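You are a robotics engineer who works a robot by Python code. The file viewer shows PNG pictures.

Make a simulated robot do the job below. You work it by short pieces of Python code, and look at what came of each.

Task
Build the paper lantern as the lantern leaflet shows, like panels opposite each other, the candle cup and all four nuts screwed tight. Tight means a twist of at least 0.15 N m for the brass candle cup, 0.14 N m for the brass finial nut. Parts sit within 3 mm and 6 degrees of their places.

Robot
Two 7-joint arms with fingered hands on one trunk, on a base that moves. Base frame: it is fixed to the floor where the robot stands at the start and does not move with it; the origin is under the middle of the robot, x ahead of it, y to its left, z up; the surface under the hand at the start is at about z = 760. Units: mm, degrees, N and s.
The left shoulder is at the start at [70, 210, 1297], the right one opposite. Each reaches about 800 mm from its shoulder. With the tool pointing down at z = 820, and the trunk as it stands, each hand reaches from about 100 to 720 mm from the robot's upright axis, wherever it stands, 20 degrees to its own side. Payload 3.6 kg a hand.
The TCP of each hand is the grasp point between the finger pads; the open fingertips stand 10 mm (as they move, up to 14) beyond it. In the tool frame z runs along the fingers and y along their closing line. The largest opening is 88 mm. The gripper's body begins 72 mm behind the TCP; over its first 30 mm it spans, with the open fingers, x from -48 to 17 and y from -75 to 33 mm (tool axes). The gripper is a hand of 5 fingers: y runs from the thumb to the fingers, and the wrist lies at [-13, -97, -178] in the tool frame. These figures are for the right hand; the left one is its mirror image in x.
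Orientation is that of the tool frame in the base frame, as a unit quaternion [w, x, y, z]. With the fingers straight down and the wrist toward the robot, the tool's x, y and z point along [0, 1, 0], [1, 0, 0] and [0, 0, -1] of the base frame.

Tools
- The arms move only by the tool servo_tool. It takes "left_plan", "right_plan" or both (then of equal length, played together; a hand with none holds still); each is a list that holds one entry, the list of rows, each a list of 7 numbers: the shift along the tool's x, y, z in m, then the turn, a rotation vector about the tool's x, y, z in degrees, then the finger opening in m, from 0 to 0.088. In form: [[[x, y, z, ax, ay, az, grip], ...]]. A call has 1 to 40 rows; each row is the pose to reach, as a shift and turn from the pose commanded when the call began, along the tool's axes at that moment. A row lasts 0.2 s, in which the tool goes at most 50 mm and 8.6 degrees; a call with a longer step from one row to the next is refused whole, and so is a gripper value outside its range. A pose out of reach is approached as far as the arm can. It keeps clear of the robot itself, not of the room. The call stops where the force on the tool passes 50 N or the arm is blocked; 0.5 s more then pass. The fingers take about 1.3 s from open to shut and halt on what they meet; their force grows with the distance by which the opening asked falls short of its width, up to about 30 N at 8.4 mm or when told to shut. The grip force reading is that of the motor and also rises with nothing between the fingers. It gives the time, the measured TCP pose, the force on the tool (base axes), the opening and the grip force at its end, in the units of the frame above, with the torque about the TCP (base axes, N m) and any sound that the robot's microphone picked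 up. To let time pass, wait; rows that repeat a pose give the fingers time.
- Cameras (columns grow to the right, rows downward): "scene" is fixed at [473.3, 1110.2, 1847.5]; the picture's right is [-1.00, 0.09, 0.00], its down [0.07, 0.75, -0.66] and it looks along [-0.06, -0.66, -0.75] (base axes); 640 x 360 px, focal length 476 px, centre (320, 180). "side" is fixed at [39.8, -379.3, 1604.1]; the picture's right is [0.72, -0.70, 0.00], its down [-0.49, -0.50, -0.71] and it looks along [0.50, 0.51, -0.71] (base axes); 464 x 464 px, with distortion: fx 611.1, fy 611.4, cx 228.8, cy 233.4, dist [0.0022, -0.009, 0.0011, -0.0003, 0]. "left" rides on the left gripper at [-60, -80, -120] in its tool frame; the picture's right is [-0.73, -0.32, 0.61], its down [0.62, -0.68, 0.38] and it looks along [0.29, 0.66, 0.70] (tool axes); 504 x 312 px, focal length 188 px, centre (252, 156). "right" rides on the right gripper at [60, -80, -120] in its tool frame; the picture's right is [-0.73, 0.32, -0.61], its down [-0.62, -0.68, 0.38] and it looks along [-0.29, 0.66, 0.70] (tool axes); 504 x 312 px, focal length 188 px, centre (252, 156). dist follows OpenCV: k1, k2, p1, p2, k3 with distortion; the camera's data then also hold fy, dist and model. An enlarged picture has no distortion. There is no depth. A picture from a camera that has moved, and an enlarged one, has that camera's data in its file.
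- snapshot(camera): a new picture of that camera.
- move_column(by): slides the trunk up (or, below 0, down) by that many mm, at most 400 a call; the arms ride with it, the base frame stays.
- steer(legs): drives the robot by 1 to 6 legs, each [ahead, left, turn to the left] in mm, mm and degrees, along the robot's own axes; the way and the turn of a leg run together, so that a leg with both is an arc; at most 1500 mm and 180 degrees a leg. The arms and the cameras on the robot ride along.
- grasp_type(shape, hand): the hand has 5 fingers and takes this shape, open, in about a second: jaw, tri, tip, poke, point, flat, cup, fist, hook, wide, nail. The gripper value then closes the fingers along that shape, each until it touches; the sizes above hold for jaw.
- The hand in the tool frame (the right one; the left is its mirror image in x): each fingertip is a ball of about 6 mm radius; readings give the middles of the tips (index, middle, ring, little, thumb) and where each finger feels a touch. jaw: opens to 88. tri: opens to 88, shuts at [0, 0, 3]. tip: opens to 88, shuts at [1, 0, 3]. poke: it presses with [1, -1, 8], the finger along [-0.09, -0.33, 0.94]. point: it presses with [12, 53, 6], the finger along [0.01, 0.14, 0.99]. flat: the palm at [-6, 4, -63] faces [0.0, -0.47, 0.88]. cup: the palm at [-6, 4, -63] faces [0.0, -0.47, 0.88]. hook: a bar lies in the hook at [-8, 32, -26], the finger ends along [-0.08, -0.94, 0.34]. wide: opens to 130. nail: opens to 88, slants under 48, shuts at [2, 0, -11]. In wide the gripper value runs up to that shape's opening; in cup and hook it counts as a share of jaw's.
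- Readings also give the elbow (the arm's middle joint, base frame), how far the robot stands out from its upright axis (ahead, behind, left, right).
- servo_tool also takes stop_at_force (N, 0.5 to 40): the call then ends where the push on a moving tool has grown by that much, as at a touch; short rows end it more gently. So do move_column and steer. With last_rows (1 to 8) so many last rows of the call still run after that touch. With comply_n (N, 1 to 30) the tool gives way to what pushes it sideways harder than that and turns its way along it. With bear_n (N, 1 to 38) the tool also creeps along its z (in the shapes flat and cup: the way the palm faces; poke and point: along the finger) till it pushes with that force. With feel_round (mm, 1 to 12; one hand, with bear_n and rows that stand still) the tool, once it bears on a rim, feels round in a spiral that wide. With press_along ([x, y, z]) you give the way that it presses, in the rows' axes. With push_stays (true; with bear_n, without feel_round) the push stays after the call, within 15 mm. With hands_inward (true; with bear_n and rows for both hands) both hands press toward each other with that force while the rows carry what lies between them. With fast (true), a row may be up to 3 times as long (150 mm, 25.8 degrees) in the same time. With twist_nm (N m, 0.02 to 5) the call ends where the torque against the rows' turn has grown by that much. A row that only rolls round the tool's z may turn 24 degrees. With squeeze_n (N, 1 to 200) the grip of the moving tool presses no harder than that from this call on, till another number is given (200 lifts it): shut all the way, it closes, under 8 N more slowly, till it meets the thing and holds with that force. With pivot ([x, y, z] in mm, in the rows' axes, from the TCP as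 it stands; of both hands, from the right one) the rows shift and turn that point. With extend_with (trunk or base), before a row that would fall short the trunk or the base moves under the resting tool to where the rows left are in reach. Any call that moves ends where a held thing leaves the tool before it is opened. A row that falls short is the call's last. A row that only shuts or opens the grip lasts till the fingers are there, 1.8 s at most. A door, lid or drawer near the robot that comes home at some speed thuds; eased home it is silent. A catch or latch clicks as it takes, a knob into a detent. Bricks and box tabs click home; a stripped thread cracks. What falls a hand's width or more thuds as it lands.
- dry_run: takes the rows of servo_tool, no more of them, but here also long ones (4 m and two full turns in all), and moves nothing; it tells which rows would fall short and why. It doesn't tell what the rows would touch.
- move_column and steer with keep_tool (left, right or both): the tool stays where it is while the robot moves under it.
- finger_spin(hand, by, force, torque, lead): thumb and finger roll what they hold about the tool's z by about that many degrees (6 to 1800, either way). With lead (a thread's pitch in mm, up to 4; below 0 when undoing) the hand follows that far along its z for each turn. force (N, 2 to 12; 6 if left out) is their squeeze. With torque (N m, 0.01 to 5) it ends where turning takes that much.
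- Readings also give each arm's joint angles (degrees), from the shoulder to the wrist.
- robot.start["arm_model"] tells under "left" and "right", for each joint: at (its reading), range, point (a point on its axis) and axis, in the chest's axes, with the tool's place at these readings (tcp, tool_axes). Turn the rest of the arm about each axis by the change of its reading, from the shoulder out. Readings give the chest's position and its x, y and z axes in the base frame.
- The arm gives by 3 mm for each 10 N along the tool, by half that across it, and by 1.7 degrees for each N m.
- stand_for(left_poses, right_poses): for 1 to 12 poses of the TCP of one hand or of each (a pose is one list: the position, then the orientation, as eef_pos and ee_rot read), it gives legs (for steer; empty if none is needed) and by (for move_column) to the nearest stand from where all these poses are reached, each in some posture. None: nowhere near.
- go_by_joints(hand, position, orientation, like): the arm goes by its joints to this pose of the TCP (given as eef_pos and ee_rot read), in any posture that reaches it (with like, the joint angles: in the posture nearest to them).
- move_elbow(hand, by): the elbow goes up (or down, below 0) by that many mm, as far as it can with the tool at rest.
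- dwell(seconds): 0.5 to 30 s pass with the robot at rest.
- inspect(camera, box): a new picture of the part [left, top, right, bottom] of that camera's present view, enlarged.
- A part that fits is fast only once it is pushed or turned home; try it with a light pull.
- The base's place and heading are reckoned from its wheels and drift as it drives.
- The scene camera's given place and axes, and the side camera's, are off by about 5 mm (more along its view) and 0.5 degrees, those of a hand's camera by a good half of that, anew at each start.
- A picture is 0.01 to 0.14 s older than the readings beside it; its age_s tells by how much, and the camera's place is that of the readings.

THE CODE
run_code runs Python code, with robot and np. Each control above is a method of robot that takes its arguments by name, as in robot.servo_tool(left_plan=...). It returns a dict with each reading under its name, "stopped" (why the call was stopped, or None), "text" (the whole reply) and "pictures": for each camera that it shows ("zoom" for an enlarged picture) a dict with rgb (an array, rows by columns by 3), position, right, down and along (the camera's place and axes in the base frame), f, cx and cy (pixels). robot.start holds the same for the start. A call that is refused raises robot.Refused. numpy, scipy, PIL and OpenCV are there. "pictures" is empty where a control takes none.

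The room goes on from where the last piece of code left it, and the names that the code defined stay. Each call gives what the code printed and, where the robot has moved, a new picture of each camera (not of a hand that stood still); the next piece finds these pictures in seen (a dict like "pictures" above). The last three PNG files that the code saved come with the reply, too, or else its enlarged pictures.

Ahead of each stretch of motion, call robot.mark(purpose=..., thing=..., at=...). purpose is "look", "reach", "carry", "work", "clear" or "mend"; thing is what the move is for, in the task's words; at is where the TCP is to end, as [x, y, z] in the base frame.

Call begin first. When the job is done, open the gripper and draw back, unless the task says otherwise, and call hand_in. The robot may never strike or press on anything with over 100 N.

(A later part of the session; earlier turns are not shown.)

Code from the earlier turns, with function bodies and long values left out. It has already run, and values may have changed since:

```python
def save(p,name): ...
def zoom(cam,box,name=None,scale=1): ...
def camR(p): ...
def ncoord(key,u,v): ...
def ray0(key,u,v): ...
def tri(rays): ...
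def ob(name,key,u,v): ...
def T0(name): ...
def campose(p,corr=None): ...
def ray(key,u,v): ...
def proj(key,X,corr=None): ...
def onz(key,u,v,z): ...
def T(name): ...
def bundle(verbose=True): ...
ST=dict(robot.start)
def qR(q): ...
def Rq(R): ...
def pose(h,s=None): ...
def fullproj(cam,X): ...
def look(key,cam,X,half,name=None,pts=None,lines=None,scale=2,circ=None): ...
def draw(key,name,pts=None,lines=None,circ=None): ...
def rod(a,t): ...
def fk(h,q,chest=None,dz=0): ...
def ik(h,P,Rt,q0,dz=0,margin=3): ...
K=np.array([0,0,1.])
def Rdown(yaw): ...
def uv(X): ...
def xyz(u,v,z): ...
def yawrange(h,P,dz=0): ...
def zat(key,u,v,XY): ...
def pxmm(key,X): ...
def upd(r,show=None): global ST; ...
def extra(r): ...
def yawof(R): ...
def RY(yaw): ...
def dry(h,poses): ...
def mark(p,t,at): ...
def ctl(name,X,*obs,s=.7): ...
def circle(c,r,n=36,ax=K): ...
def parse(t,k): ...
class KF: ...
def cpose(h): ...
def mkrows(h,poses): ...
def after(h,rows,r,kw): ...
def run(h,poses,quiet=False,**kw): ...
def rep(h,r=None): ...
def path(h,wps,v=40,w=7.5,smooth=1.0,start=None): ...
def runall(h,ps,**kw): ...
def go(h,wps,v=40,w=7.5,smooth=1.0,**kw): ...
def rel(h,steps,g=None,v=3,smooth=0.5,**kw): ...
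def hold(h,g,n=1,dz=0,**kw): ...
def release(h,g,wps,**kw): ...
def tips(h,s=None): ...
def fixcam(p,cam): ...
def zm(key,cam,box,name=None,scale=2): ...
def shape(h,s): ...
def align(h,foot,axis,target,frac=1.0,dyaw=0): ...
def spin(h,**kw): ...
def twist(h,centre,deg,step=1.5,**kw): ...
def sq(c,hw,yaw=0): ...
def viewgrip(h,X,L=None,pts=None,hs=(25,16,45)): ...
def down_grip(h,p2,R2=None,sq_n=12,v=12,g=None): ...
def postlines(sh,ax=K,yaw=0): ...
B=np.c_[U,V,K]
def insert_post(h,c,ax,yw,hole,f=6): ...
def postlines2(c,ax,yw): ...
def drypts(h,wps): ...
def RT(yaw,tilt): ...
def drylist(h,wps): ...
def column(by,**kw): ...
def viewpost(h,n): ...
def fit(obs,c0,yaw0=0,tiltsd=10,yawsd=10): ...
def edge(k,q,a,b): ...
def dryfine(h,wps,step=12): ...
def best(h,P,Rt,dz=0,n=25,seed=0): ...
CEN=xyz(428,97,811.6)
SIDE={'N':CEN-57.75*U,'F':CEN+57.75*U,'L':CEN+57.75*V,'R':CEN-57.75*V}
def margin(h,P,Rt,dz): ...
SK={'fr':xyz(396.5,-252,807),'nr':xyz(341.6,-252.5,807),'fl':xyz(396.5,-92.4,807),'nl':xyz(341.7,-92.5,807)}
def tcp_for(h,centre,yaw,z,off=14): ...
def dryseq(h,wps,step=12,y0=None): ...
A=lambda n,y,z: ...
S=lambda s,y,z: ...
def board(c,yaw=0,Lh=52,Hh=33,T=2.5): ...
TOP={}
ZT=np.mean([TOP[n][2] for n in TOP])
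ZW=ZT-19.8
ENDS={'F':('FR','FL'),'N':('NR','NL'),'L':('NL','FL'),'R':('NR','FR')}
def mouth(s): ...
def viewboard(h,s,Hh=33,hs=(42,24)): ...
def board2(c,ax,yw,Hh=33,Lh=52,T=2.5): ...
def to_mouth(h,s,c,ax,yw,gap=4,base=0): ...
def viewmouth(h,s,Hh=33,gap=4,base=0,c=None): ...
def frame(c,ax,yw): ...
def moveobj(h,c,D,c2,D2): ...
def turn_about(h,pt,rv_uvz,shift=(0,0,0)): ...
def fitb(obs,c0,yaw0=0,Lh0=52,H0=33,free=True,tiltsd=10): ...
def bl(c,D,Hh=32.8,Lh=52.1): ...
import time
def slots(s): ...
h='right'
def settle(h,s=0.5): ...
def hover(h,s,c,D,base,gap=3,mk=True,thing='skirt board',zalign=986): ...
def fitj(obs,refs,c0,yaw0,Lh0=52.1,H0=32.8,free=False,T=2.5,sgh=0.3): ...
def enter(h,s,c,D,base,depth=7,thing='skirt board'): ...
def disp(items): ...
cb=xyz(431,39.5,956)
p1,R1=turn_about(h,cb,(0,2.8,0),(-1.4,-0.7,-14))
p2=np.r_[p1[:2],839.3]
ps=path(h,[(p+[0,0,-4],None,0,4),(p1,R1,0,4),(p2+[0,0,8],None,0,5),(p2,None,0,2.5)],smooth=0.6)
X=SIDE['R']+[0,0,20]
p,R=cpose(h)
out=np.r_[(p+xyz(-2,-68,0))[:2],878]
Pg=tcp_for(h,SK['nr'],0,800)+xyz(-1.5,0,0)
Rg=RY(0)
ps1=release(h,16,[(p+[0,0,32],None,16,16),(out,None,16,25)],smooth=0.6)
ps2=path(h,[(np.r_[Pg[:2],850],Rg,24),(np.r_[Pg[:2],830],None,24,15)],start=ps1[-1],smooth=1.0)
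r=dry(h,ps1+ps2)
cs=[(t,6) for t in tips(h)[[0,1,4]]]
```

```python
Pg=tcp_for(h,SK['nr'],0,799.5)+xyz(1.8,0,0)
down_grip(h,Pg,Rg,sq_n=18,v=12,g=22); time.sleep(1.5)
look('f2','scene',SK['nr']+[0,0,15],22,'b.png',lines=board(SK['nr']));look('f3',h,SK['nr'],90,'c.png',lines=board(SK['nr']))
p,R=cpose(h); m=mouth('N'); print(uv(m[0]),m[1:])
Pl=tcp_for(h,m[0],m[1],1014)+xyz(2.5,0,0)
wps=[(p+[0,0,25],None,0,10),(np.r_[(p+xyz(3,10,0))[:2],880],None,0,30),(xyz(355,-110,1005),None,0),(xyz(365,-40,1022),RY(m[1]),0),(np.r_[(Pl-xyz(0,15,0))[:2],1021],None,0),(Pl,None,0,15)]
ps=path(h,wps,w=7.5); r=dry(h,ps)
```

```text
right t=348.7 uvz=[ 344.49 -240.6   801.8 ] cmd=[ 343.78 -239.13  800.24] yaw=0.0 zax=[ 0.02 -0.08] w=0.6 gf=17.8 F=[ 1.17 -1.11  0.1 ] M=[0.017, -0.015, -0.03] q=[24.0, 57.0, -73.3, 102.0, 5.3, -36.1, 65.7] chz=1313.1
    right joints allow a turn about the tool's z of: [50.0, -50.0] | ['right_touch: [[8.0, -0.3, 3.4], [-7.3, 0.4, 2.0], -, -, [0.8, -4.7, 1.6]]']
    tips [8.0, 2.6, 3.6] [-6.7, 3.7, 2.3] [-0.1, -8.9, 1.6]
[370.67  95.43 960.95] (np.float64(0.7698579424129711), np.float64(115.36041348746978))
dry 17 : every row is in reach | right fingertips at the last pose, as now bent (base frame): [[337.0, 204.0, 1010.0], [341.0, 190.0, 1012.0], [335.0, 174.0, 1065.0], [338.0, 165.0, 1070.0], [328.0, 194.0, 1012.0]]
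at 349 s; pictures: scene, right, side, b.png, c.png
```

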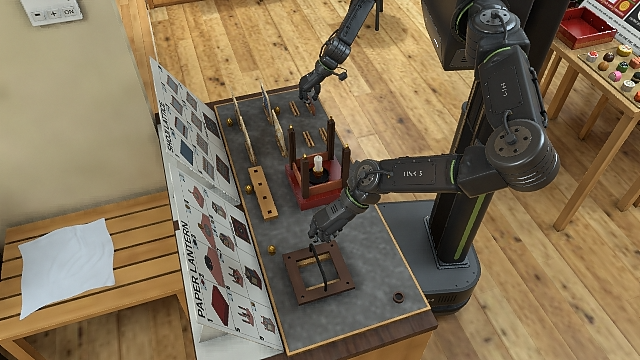

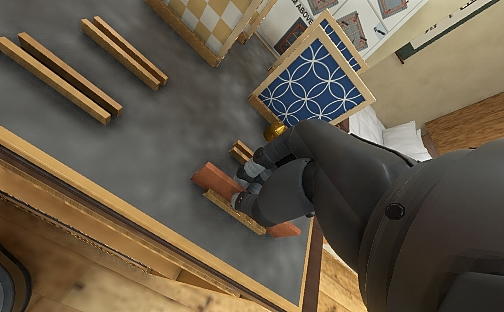

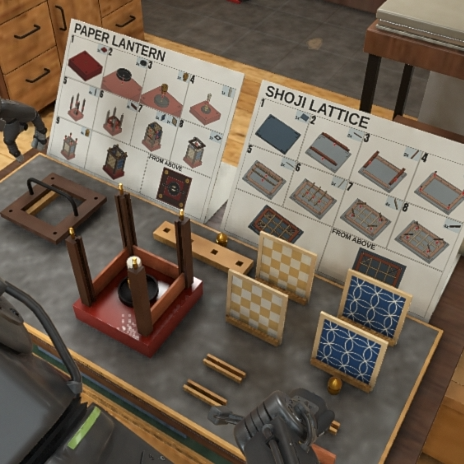

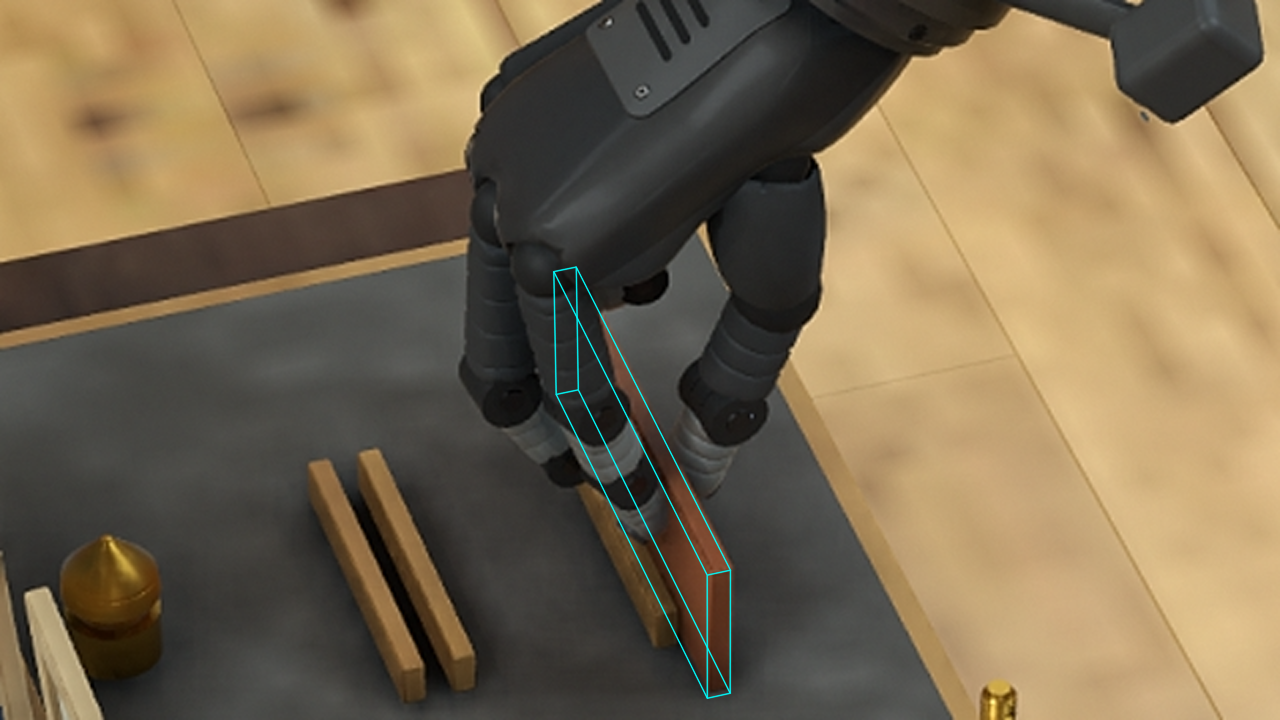

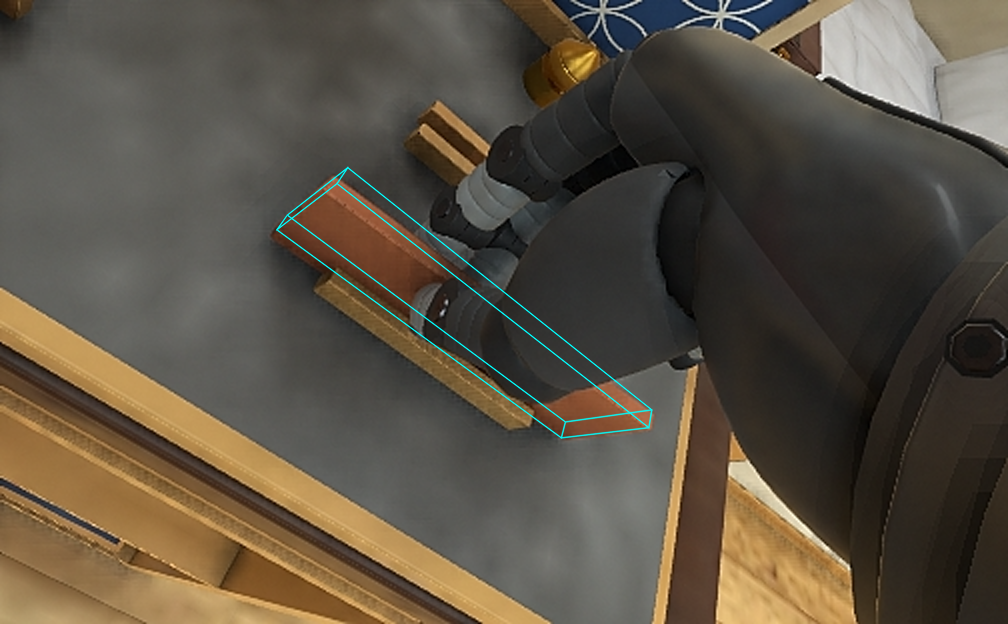

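```python
mark('carry','skirt board',Pl); run(h,ps); time.sleep(1.5)
X=m[0]+[0,0,30]
look('g1','side',X,60,'a.png',pts=list(TOP.values()));look('g2','scene',X,24,'b.png',pts=list(TOP.values()));look('g3',h,X,70,'c.png',pts=list(TOP.values()))
```

```text
right t=352.8 uvz=[ 374.17  108.28 1011.5 ] cmd=[ 373.74  108.96 1012.74] yaw=0.6 zax=[0.02 0.04] w=0.3 gf=18.0 F=[-0.27  0.17  0.8 ] M=[-0.015, 0.024, -0.01] q=[92.0, -1.9, -114.9, 117.4, 43.9, -81.0, 116.8] chz=1311.0
    right joints allow a turn about the tool's z of: [40.0, -150.0] | ['right_touch: [[7.1, 0.4, 3.8], [-8.3, 0.8, 2.5], -, -, [-0.3, -5.5, 2.7]]']
at 353 s; pictures: scene, right, side, a.png, b.png, c.png
```

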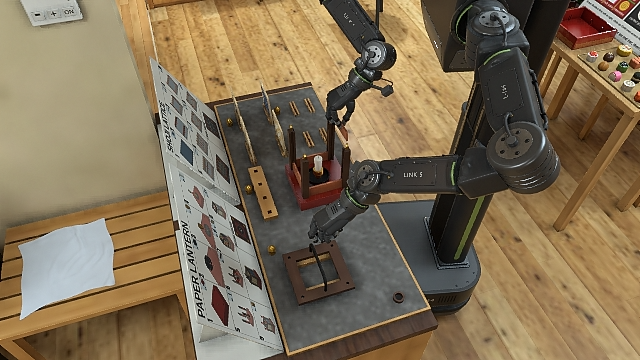

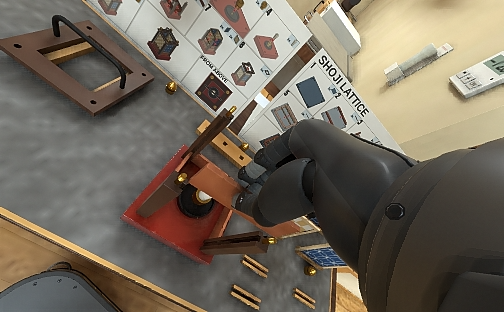

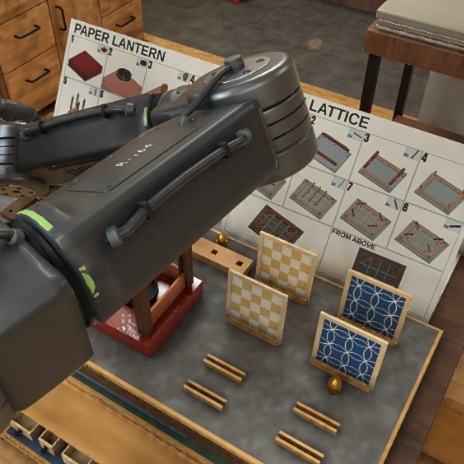

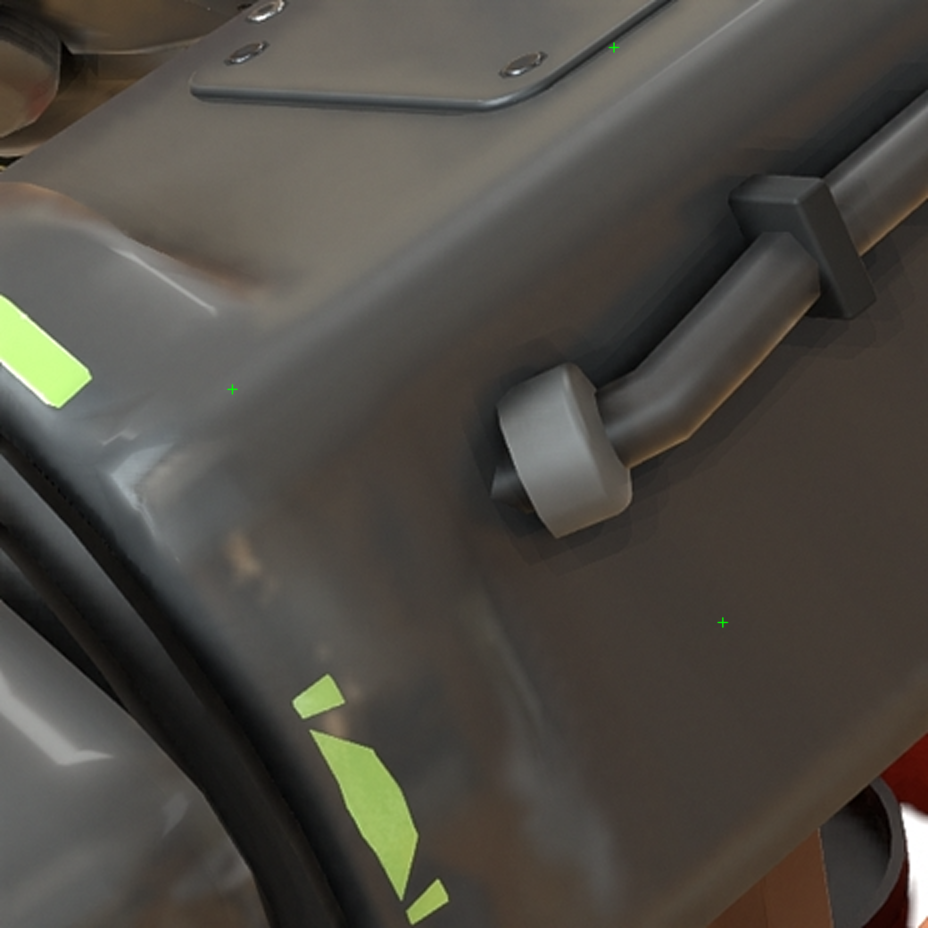

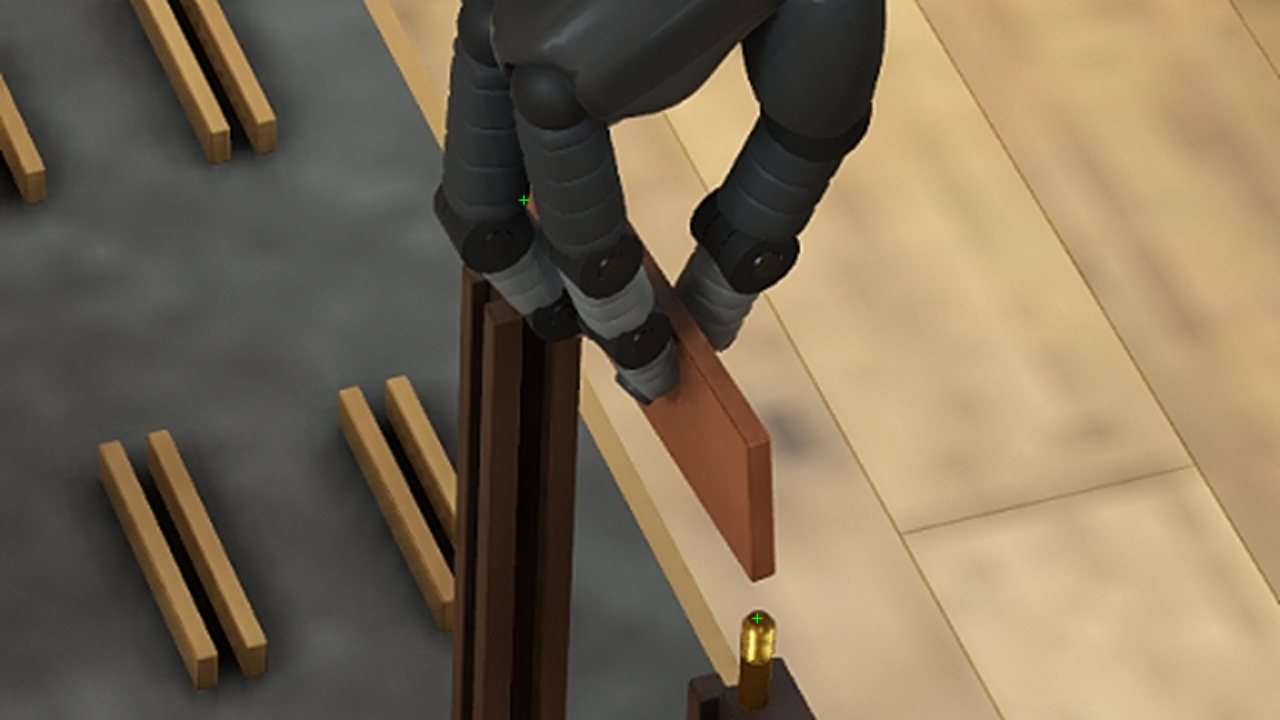

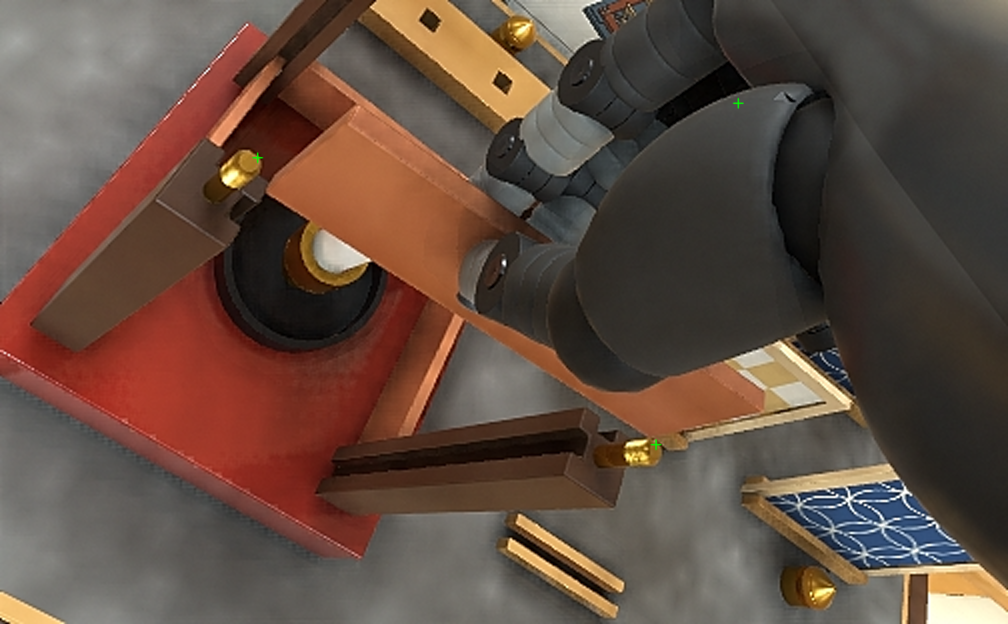

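```python
obs=[('g2',(748,445),(1,1,1)),('g2',(770,439),(-1,1,1)),('g2',(753,582),(1,1,0)),('g2',(775,574),(-1,1,0)),('g2',(642,405),(1,1,0),(1,-1,0)),('g2',(715,350),(-1,1,1),(-1,-1,1)),
('g3',(349,124),(-1,1,1)),('g3',(358,103),(1,1,1)),('g3',(267,192),(-1,1,0)),('g3',(764,415),(-1,-1,1)),('g3',(766,393),(1,-1,1)),('g3',(655,436),(-1,-1,0))]
refs=[('g3',(248,163),TOP['NL']),('g3',(655,453),TOP['NR'])]
c,D=fitj(obs,refs,m[0]+[0,0,25],0); slots('N')
print(uv(onz('g2',758,618,ZT)),uv(TOP['NL']))
Dt=frame(None,K,m[1]); p2,R2=moveobj(h,c,D,m[0]+[0,0,3],Dt); print(uv(p2),yawof(R2),np.degrees(uv(R2[:,2])[:2]))
ps=path(h,[(np.r_[p2[:2],1012],R2,0,5),(p2,None,0,6),(np.r_[p2[:2],839],None,0,20)],w=4,smooth=0.5); r=dry(h,ps)
```

```text
fit [370.46  96.03 985.54] lean [4.29 0.62] yaw 3.5 Lh,H [52.1  32.78] cam [ 0.94 -1.66  3.02  0.29  0.11  0.07] sd [0.17 0.25 0.28 0.2  0.38 0.18 0.05 0.05] res [0.4 0.6 0.6 0.3 0.6 0.2 0.4 0.2 0.3 0.4 0.5 0.9 0.3 0.1]
 ends [367.25 148.03 985.22] [373.68  44.03 985.87]
want ends [369.98 147.5 ] [371.37  43.35]
[369.75 153.05 980.75] [369.9  153.1  980.75]
[372.51 107.98 991.45] -2.1334802590219795 [4.34 0.45]
dry 14 : every row is in reach | right fingertips at the last pose, as now bent (base frame): [[336.0, 202.0, 838.0], [340.0, 188.0, 838.0], [331.0, 172.0, 895.0], [332.0, 162.0, 899.0], [327.0, 193.0, 838.0]]
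at 353 s; pictures: scene, side
```

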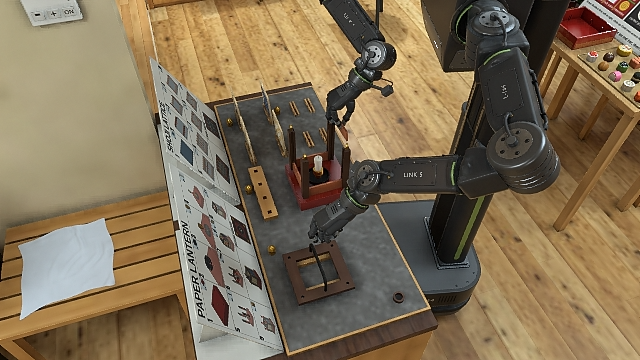

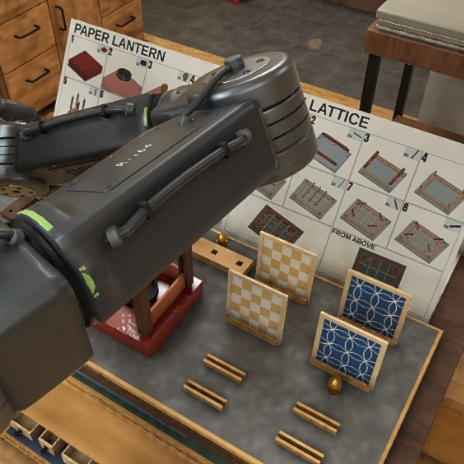

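```python
hover(h,'N',c,D,0,gap=2.5); time.sleep(1.2)
def viewends(h,s,half=24):
    a,b=ENDS[s]; m=mouth(s)
    look('g2','scene',m[0]+[0,0,12],22 if s in'NF' else 17,'a.png',pts=list(TOP.values()))
    look('h1',h,TOP[a]+[0,0,-6],half,'b.png');look('h2',h,TOP[b]+[0,0,-6],half,'c.png')
viewends(h,'N')
```

```text
to [372.51 107.98 990.95] -2.1334802590219795 [4.34 0.45]
right t=354.4 uvz=[372.52 107.87 991.9 ] cmd=[372.51 107.93 991.27] yaw=-2.1 zax=[4.28 0.41] w=0.3 gf=18.0 F=[0.02 0.1  0.3 ] M=[0.017, -0.015, 0.0] q=[94.0, -7.0, -121.8, 116.8, 40.2, -81.1, 127.6] chz=1311.1
    right joints allow a turn about the tool's z of: [30.0, -200.0] | ['right_touch: [[6.7, -0.2, 2.7], [-8.1, 0.8, 3.2], -, -, [-0.6, -4.7, 1.7]]']
at 354 s; pictures: scene, right, side, a.png, b.png, c.png
```

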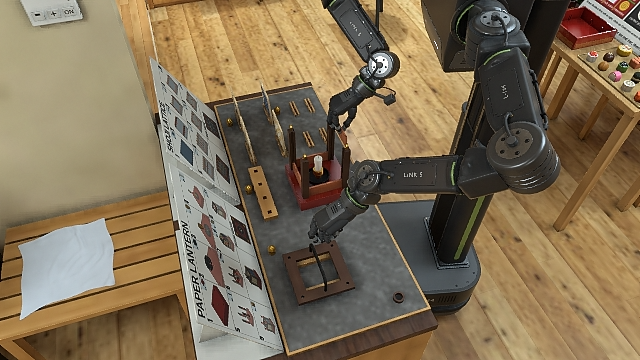

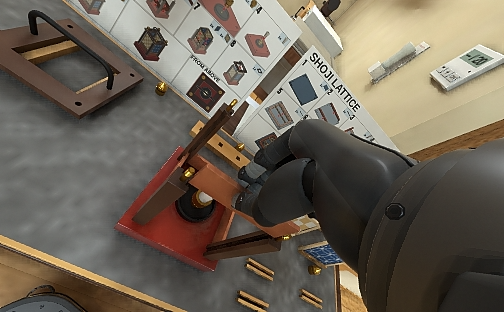

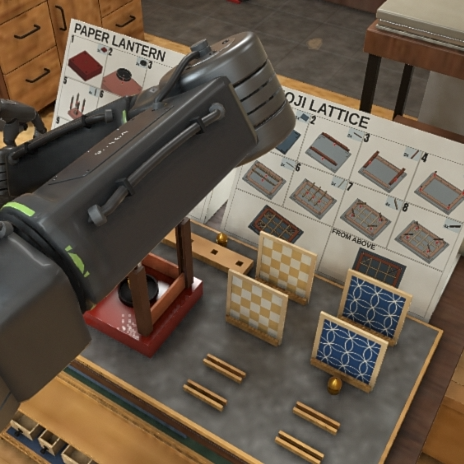

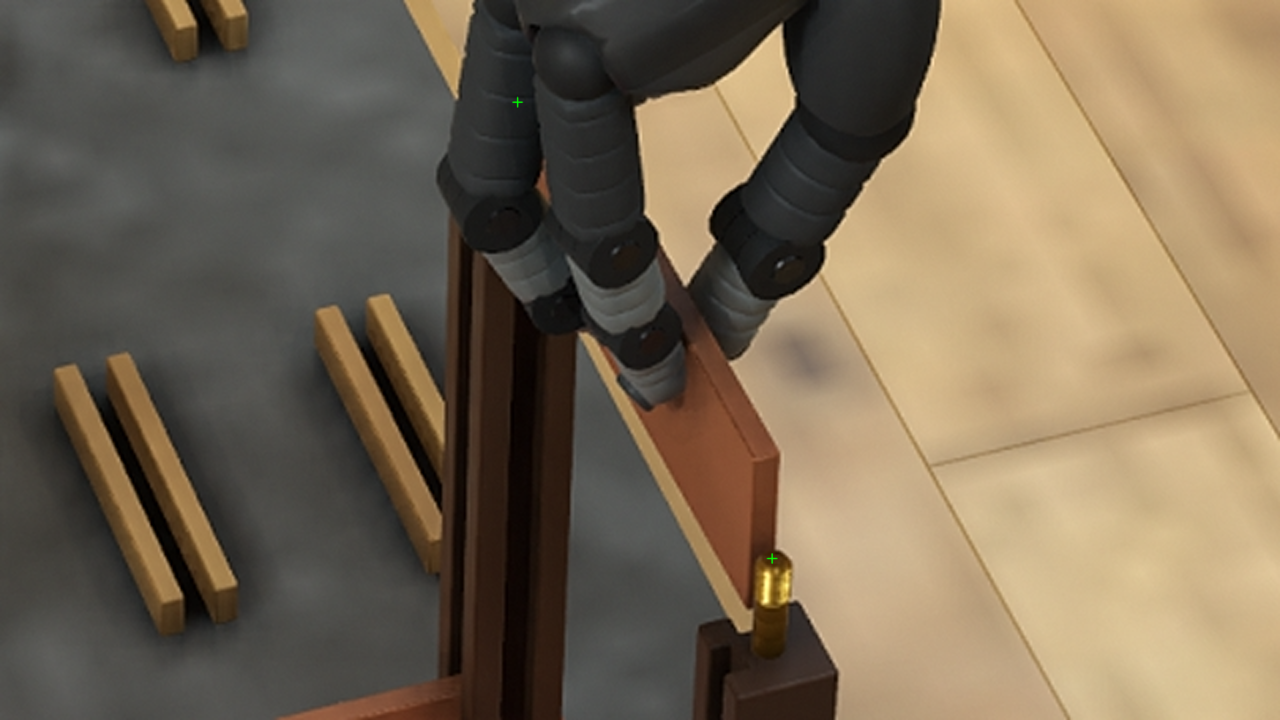

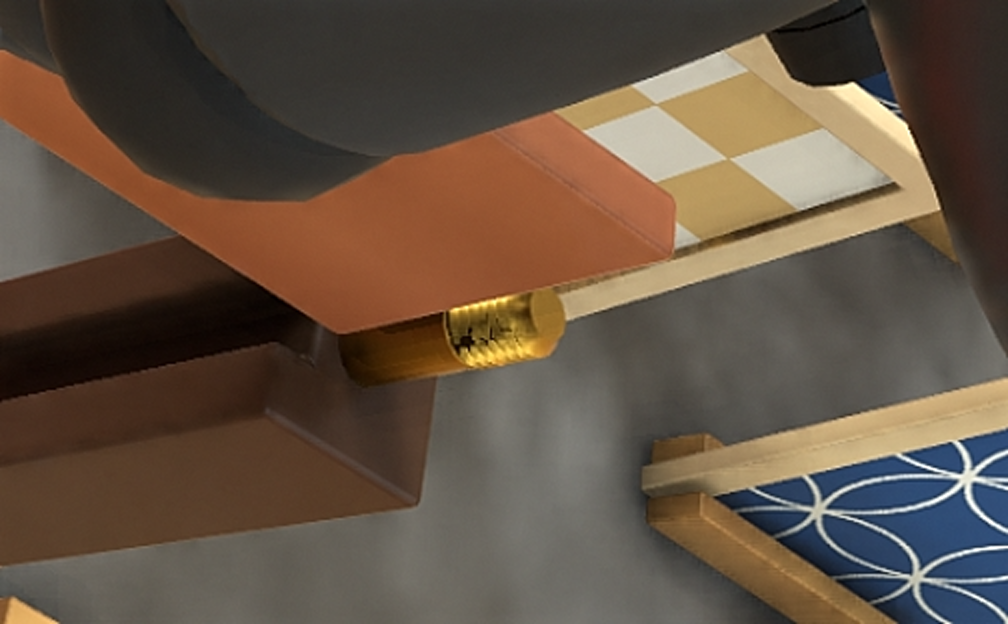

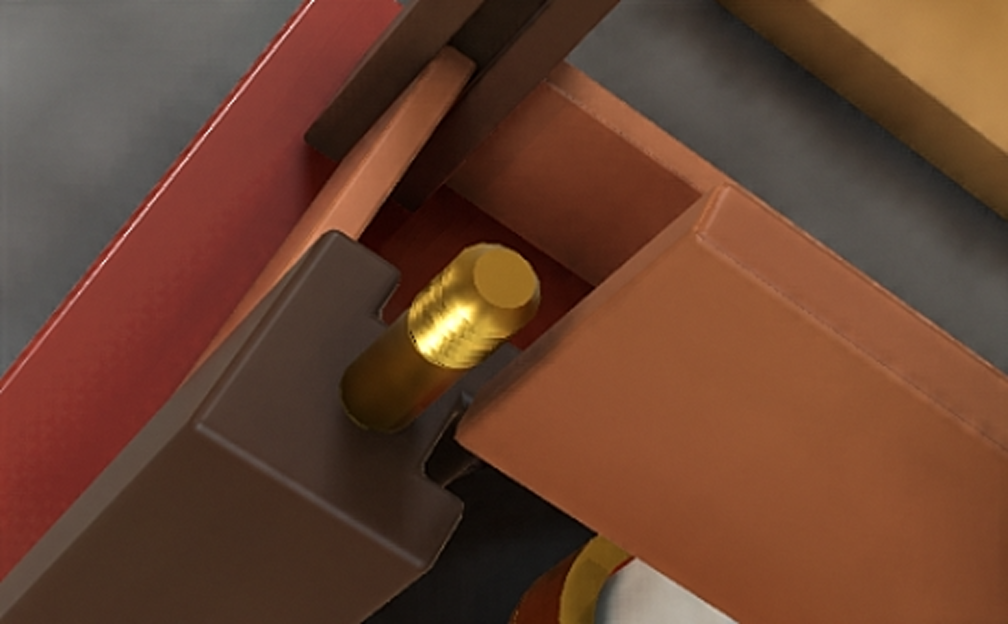

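```python
def pc(n,a,b,yaw=0.8):
    return np.r_[TOP[n][:2],ZW]+B@rod(K,np.radians(yaw))@np.array([a,b,0.])
obs=[('g2',(754,460),(1,1,1)),('g2',(780,455),(-1,1,1)),('g2',(749,607),(1,1,0)),('g2',(640,410),(1,1,0),(1,-1,0)),('g2',(725,355),(-1,1,1),(-1,-1,1)),
('h2',(698,234),(-1,1,1)),('h2',(724,182),(1,1,1)),('h2',(455,440),(-1,1,0)),('h1',(672,257),(-1,-1,1)),('h1',(676,198),(1,-1,1)),('h1',(340,335),(-1,-1,0))]
refs=[('h2',(504,279),TOP['NL']),('h1',(547,311),TOP['NR']),('h1',(417,505),pc('NR',-8.4,-8.4)),('h1',(267,412),pc('NR',-8.4,8.4)),('h1',(277,343),pc('NR',-3.25,8.6)),
('h2',(197,427),pc('NL',-8.4,8.4)),('h2',(428,570),pc('NL',-8.4,-8.4)),('h2',(334,230),pc('NL',8.4,8.4)),('h2',(464,503),pc('NL',-3.25,-8.6)),('h2',(423,474),pc('NL',-3.25,-4.6))]
c,D=fitj(obs,refs,m[0]+[0,0,3],0); slots('N')
```

```text
fit [370.12  96.49 966.01] lean [ 1.29 -0.11] yaw 1.0 Lh,H [52.09 32.78] cam [ 0.86 -2.31  1.59  0.08 -0.15  0.11] sd [0.18 0.18 0.21 0.17 0.4  0.15 0.05 0.05] res [0.2 0.6 0.4 0.6 0.2 0.3 0.5 0.6 0.2 0.4 0.4 0.3 0.3 0.2 0.2 0.1 0.2 0.2 0.2 0.3 0.5]
 ends [369.2  148.57 966.14] [371.04  44.4  965.89]
want ends [369.98 147.5 ] [371.37  43.35]
at 354 s; pictures: none, as the robot has not moved
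```

```python
def trim(h,s,c,D,base,gap=1.2):
    m=mouth(s); Dt=frame(None,K,m[1]+base); p2,R2=moveobj(h,c,D,m[0]+[0,0,gap],Dt)
    r=go(h,[(p2,R2,0,1.5)],w=1,smooth=0.5); time.sleep(1); return r
trim(h,'N',c,D,0,1.5); viewends(h,'N')
```

```text
right t=355.8 uvz=[372.91 109.01 988.9 ] cmd=[372.64 107.42 988.01] yaw=-2.4 zax=[5.57 0.26] w=0.3 gf=17.9 F=[-0.73 -0.44 -1.  ] M=[0.0, 0.0, 0.03] q=[93.1, -8.2, -123.9, 116.2, 38.1, -81.8, 129.9] chz=1316.6
    right joints allow a turn about the tool's z of: [30.0, -200.0] | ['right_touch: [[7.2, -0.6, 2.9], [-8.2, 0.1, 3.4], -, -, [-0.2, -5.4, 1.2]]']
at 356 s; pictures: scene, right, side, a.png, b.png, c.png
```

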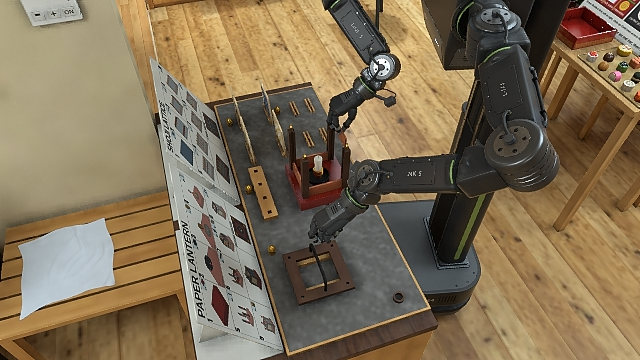

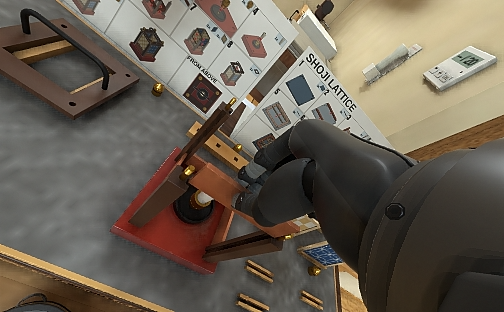

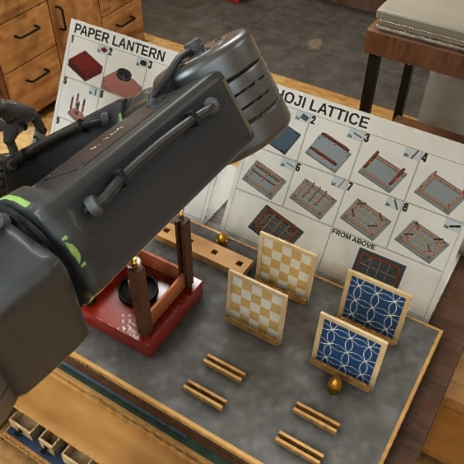

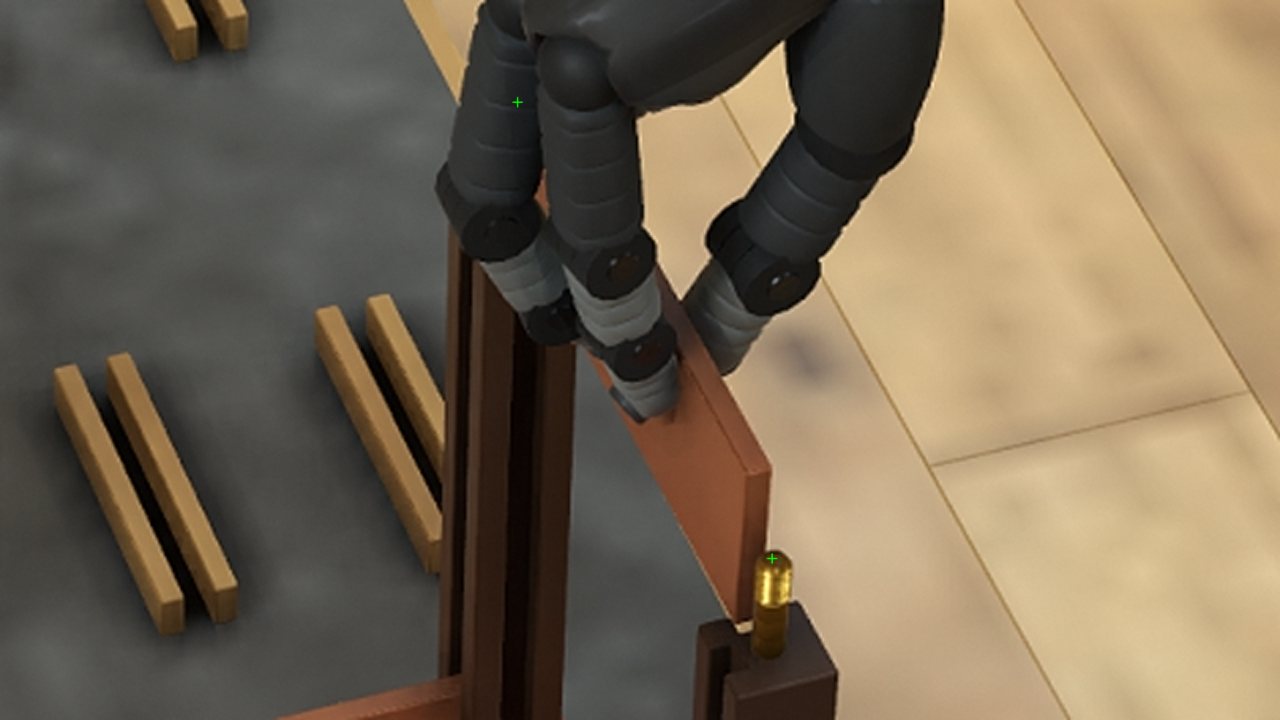

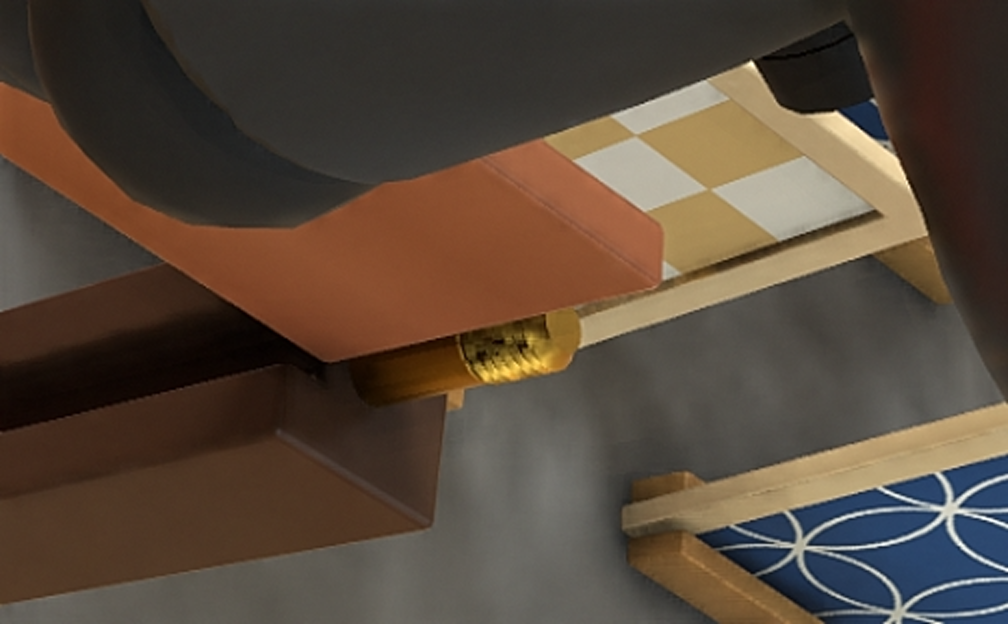

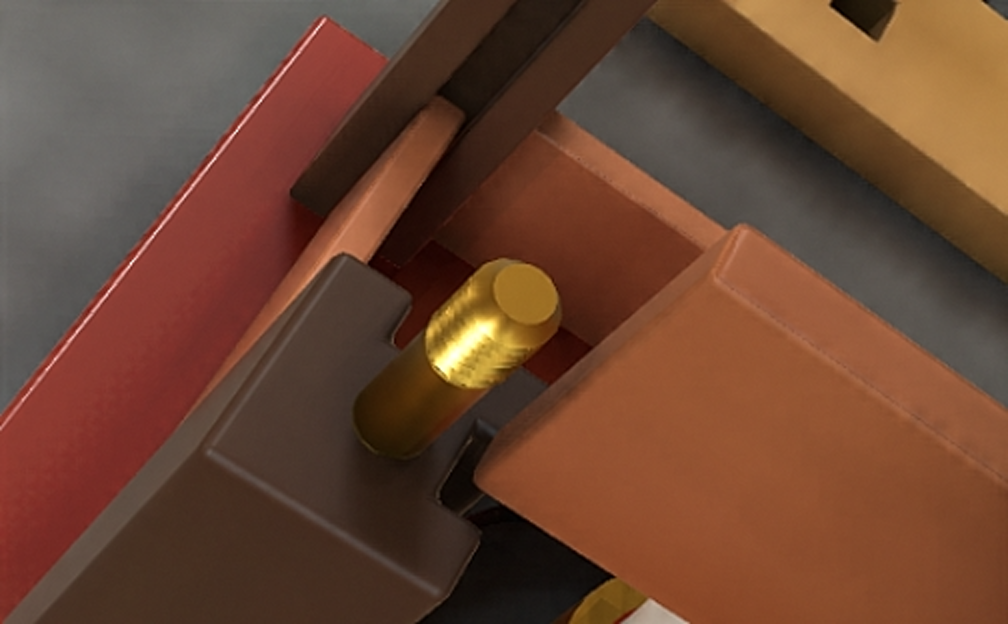

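```python
obs=[('g2',(745,474),(1,1,1)),('g2',(771,469),(-1,1,1)),('g2',(736,625),(1,1,0)),('g2',(623,420),(1,1,0),(1,-1,0)),('g2',(718,372),(-1,1,1),(-1,-1,1)),
('h2',(714,276),(-1,1,1)),('h2',(740,222),(1,1,1)),('h2',(473,484),(-1,1,0)),('h1',(659,286),(-1,-1,1)),('h1',(663,226),(1,-1,1)),('h1',(327,363),(-1,-1,0))]
refs=[('h2',(526,295),TOP['NL']),('h1',(562,329),TOP['NR']),('h1',(431,526),pc('NR',-8.4,-8.4)),('h1',(278,433),pc('NR',-8.4,8.4)),('h1',(283,364),pc('NR',-3.25,8.6)),
('h2',(208,453),pc('NL',-8.4,8.4)),('h2',(444,597),pc('NL',-8.4,-8.4)),('h2',(346,254),pc('NL',8.4,8.4)),('h2',(481,530),pc('NL',-3.25,-8.6)),('h2',(437,500),pc('NL',-3.25,-4.6))]
c,D=fitj(obs,refs,m[0]+[0,0,3],0); slots('N')
```

```text
fit [371.4   95.08 961.79] lean [-0.17 -0.03] yaw 0.6 Lh,H [52.1 32.8] cam [ 1.13 -2.73  2.36  0.23 -0.    0.16] sd [0.18 0.17 0.2  0.17 0.4  0.15 0.05 0.05] res [0.3 0.4 0.6 0.1 0.2 0.3 0.4 0.5 0.1 0.4 0.3 0.2 0.2 0.1 0.1 0.4 0.2 0.2 0.1 0.3 0.4]
 ends [370.83 147.18 961.82] [371.96  42.98 961.76]
want ends [369.98 147.5 ] [371.37  43.35]
at 356 s; pictures: none, as the robot has not moved
```

```python
rel(h,[(-0.5,0.2,0,0.5),(-0.5,0.2,-4,1.5)]); time.sleep(.8); viewends(h,'N')
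```

```text
right t=357.2 uvz=[372.09 106.95 983.8 ] cmd=[372.14 107.48 983.97] yaw=-2.4 zax=[5.59 0.23] w=0.1 gf=17.6 F=[ 1.24 -0.41  0.3 ] M=[-0.048, -0.029, 0.04] q=[93.6, -8.9, -124.5, 116.1, 38.4, -81.5, 130.7] chz=1313.7
    right joints allow a turn about the tool's z of: [30.0, -200.0] | ['right_touch: [[8.5, -1.4, 4.0], [-7.3, 1.7, 3.7], -, -, [0.3, -4.9, 1.9]]']
at 357 s; pictures: scene, right, side, a.png, b.png, c.png
```

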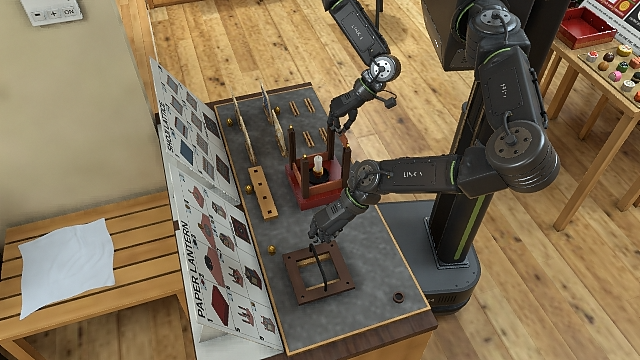

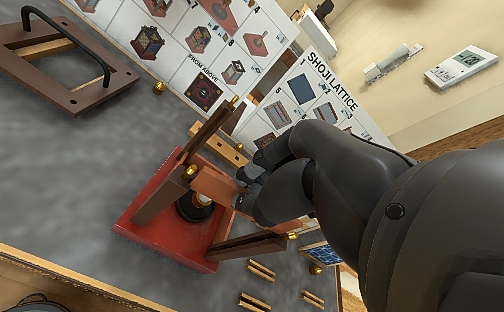

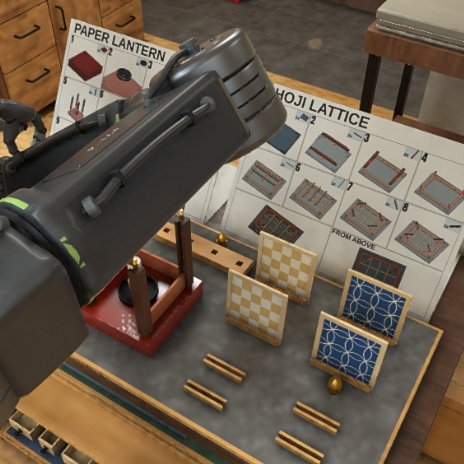

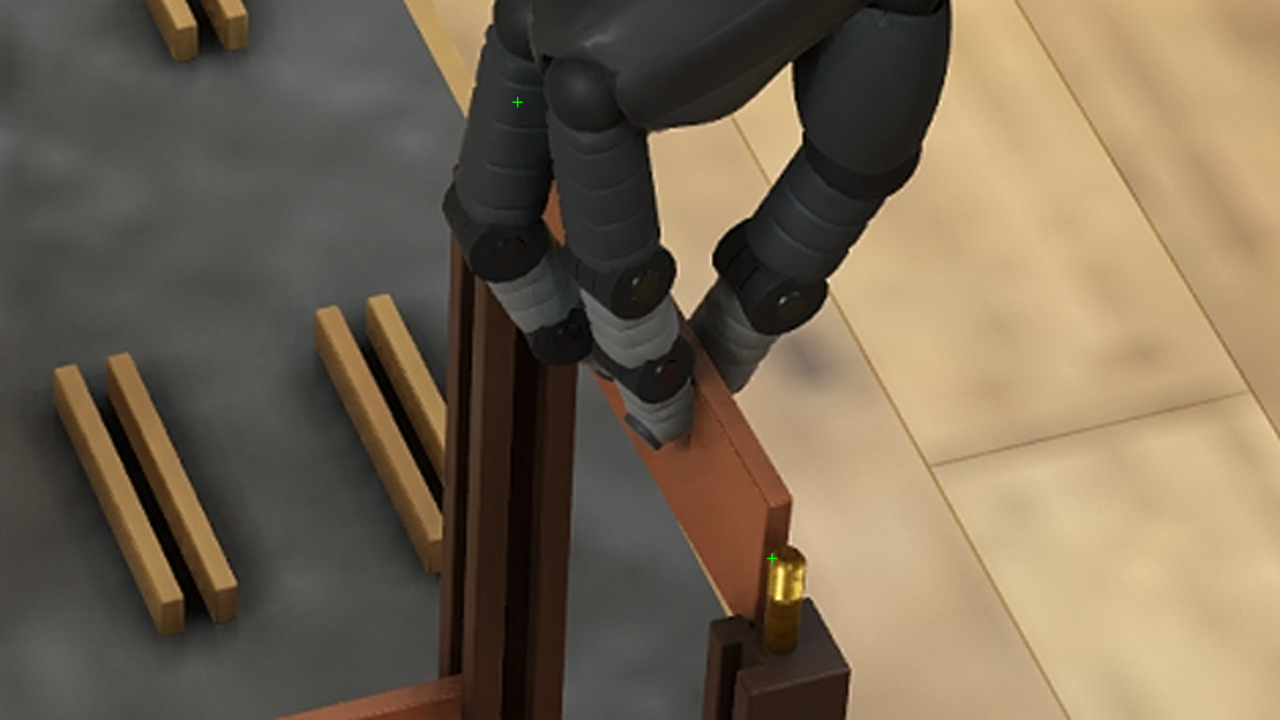

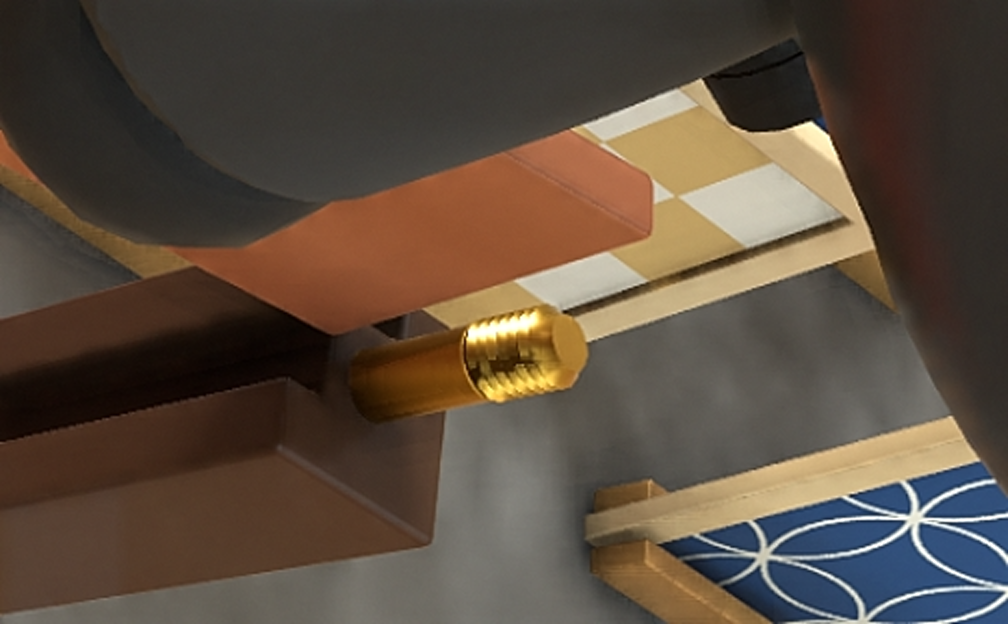

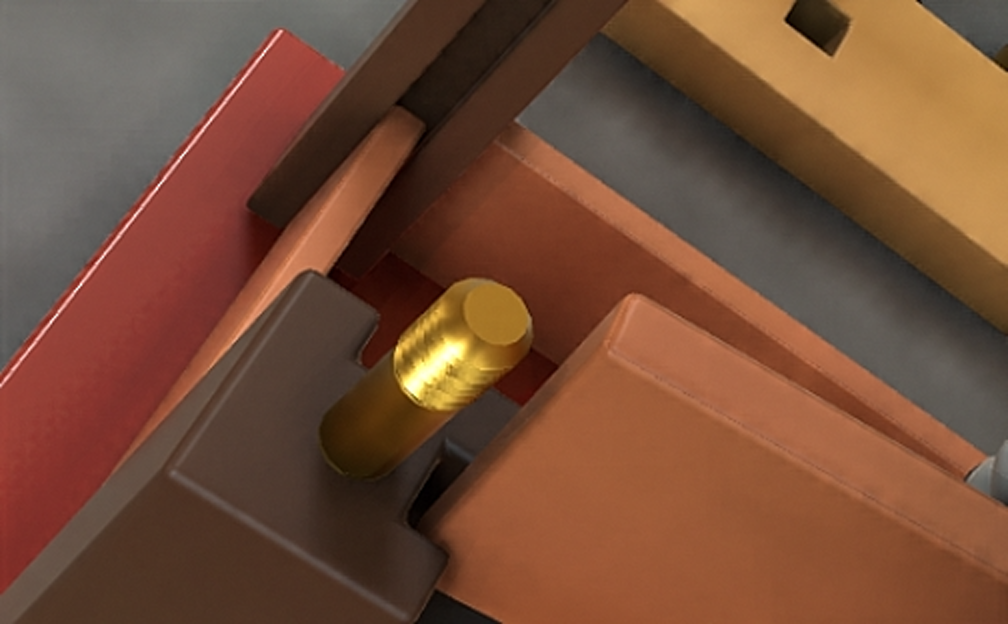

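```python
NLn=onz('g2',788,554,ZT); print('NL now',uv(NLn))
sv=TOP['NL'].copy(); TOP['NL']=NLn
obs=[('g2',(766,507),(1,1,1)),('g2',(792,499),(-1,1,1)),('g2',(640,455),(1,1,0),(1,-1,0)),('g2',(727,605),(1,1,0),(1,-1,0)),('g2',(733,395),(-1,1,1),(-1,-1,1)),
('h2',(608,348),(-1,1,1)),('h2',(631,292),(1,1,1)),('h2',(420,528),(-1,1,0),(-1,1,1)),('h2',(495,622),(-1,1,0),(-1,-1,0)),('h1',(650,236),(-1,-1,1)),('h1',(653,178),(1,-1,1)),('h1',(331,335),(-1,-1,0))]
refs=[('h2',(496,314),TOP['NL']),('h1',(570,343),TOP['NR']),('h1',(431,544),pc('NR',-8.4,-8.4)),('h1',(280,448),pc('NR',-8.4,8.4)),('h1',(289,377),pc('NR',-3.25,8.6)),
('h2',(171,473),pc('NL',-8.2,8.4)),('h2',(311,270),pc('NL',8.6,8.4)),('h2',(449,555),pc('NL',-3.05,-8.6))]
TOP['NL']=sv
c,D=fitj(obs,refs,m[0]+[0,0,0],0); slots('N'); settle(h); print(ST['right_fingertips'])
```

```text
NL now [367.15 152.93 980.75]
fit [371.16  94.7  958.08] lean [0.11 3.26] yaw 4.7 Lh,H [52.09 32.79] cam [ 1.41 -1.53  4.05 -0.05  0.44  0.54] sd [0.18 0.17 0.2  0.18 0.41 0.16 0.05 0.05] res [0.2 0.6 0.7 0.1 0.3 0.3 0.6 0.3 0.2 0.4 0.4 0.4 0.2 0.1 0.1 0.1 0.1 0.2 0.1 0.2]
 ends [366.89 146.53 955.13] [375.43  42.87 961.02]
want ends [369.98 147.5 ] [371.37  43.35]
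right t=357.7 uvz=[372.14 106.73 983.6 ] cmd=[372.14 107.35 983.9 ] yaw=-2.4 zax=[5.6  0.21] w=0.1 gf=17.9 F=[-0.58  0.56 -0.2 ] M=[-0.051, 0.002, 0.02] q=[93.6, -8.9, -124.5, 116.1, 38.3, -81.4, 130.7] chz=1313.7
[[8.3, 2.3, 2.3], [-7.3, 4.3, 3.3], [-20.9, -3.7, -54.8], [-30.9, -4.9, -58.8], [-0.1, -8.9, 1.6]]
at 358 s; pictures: scene, side
```

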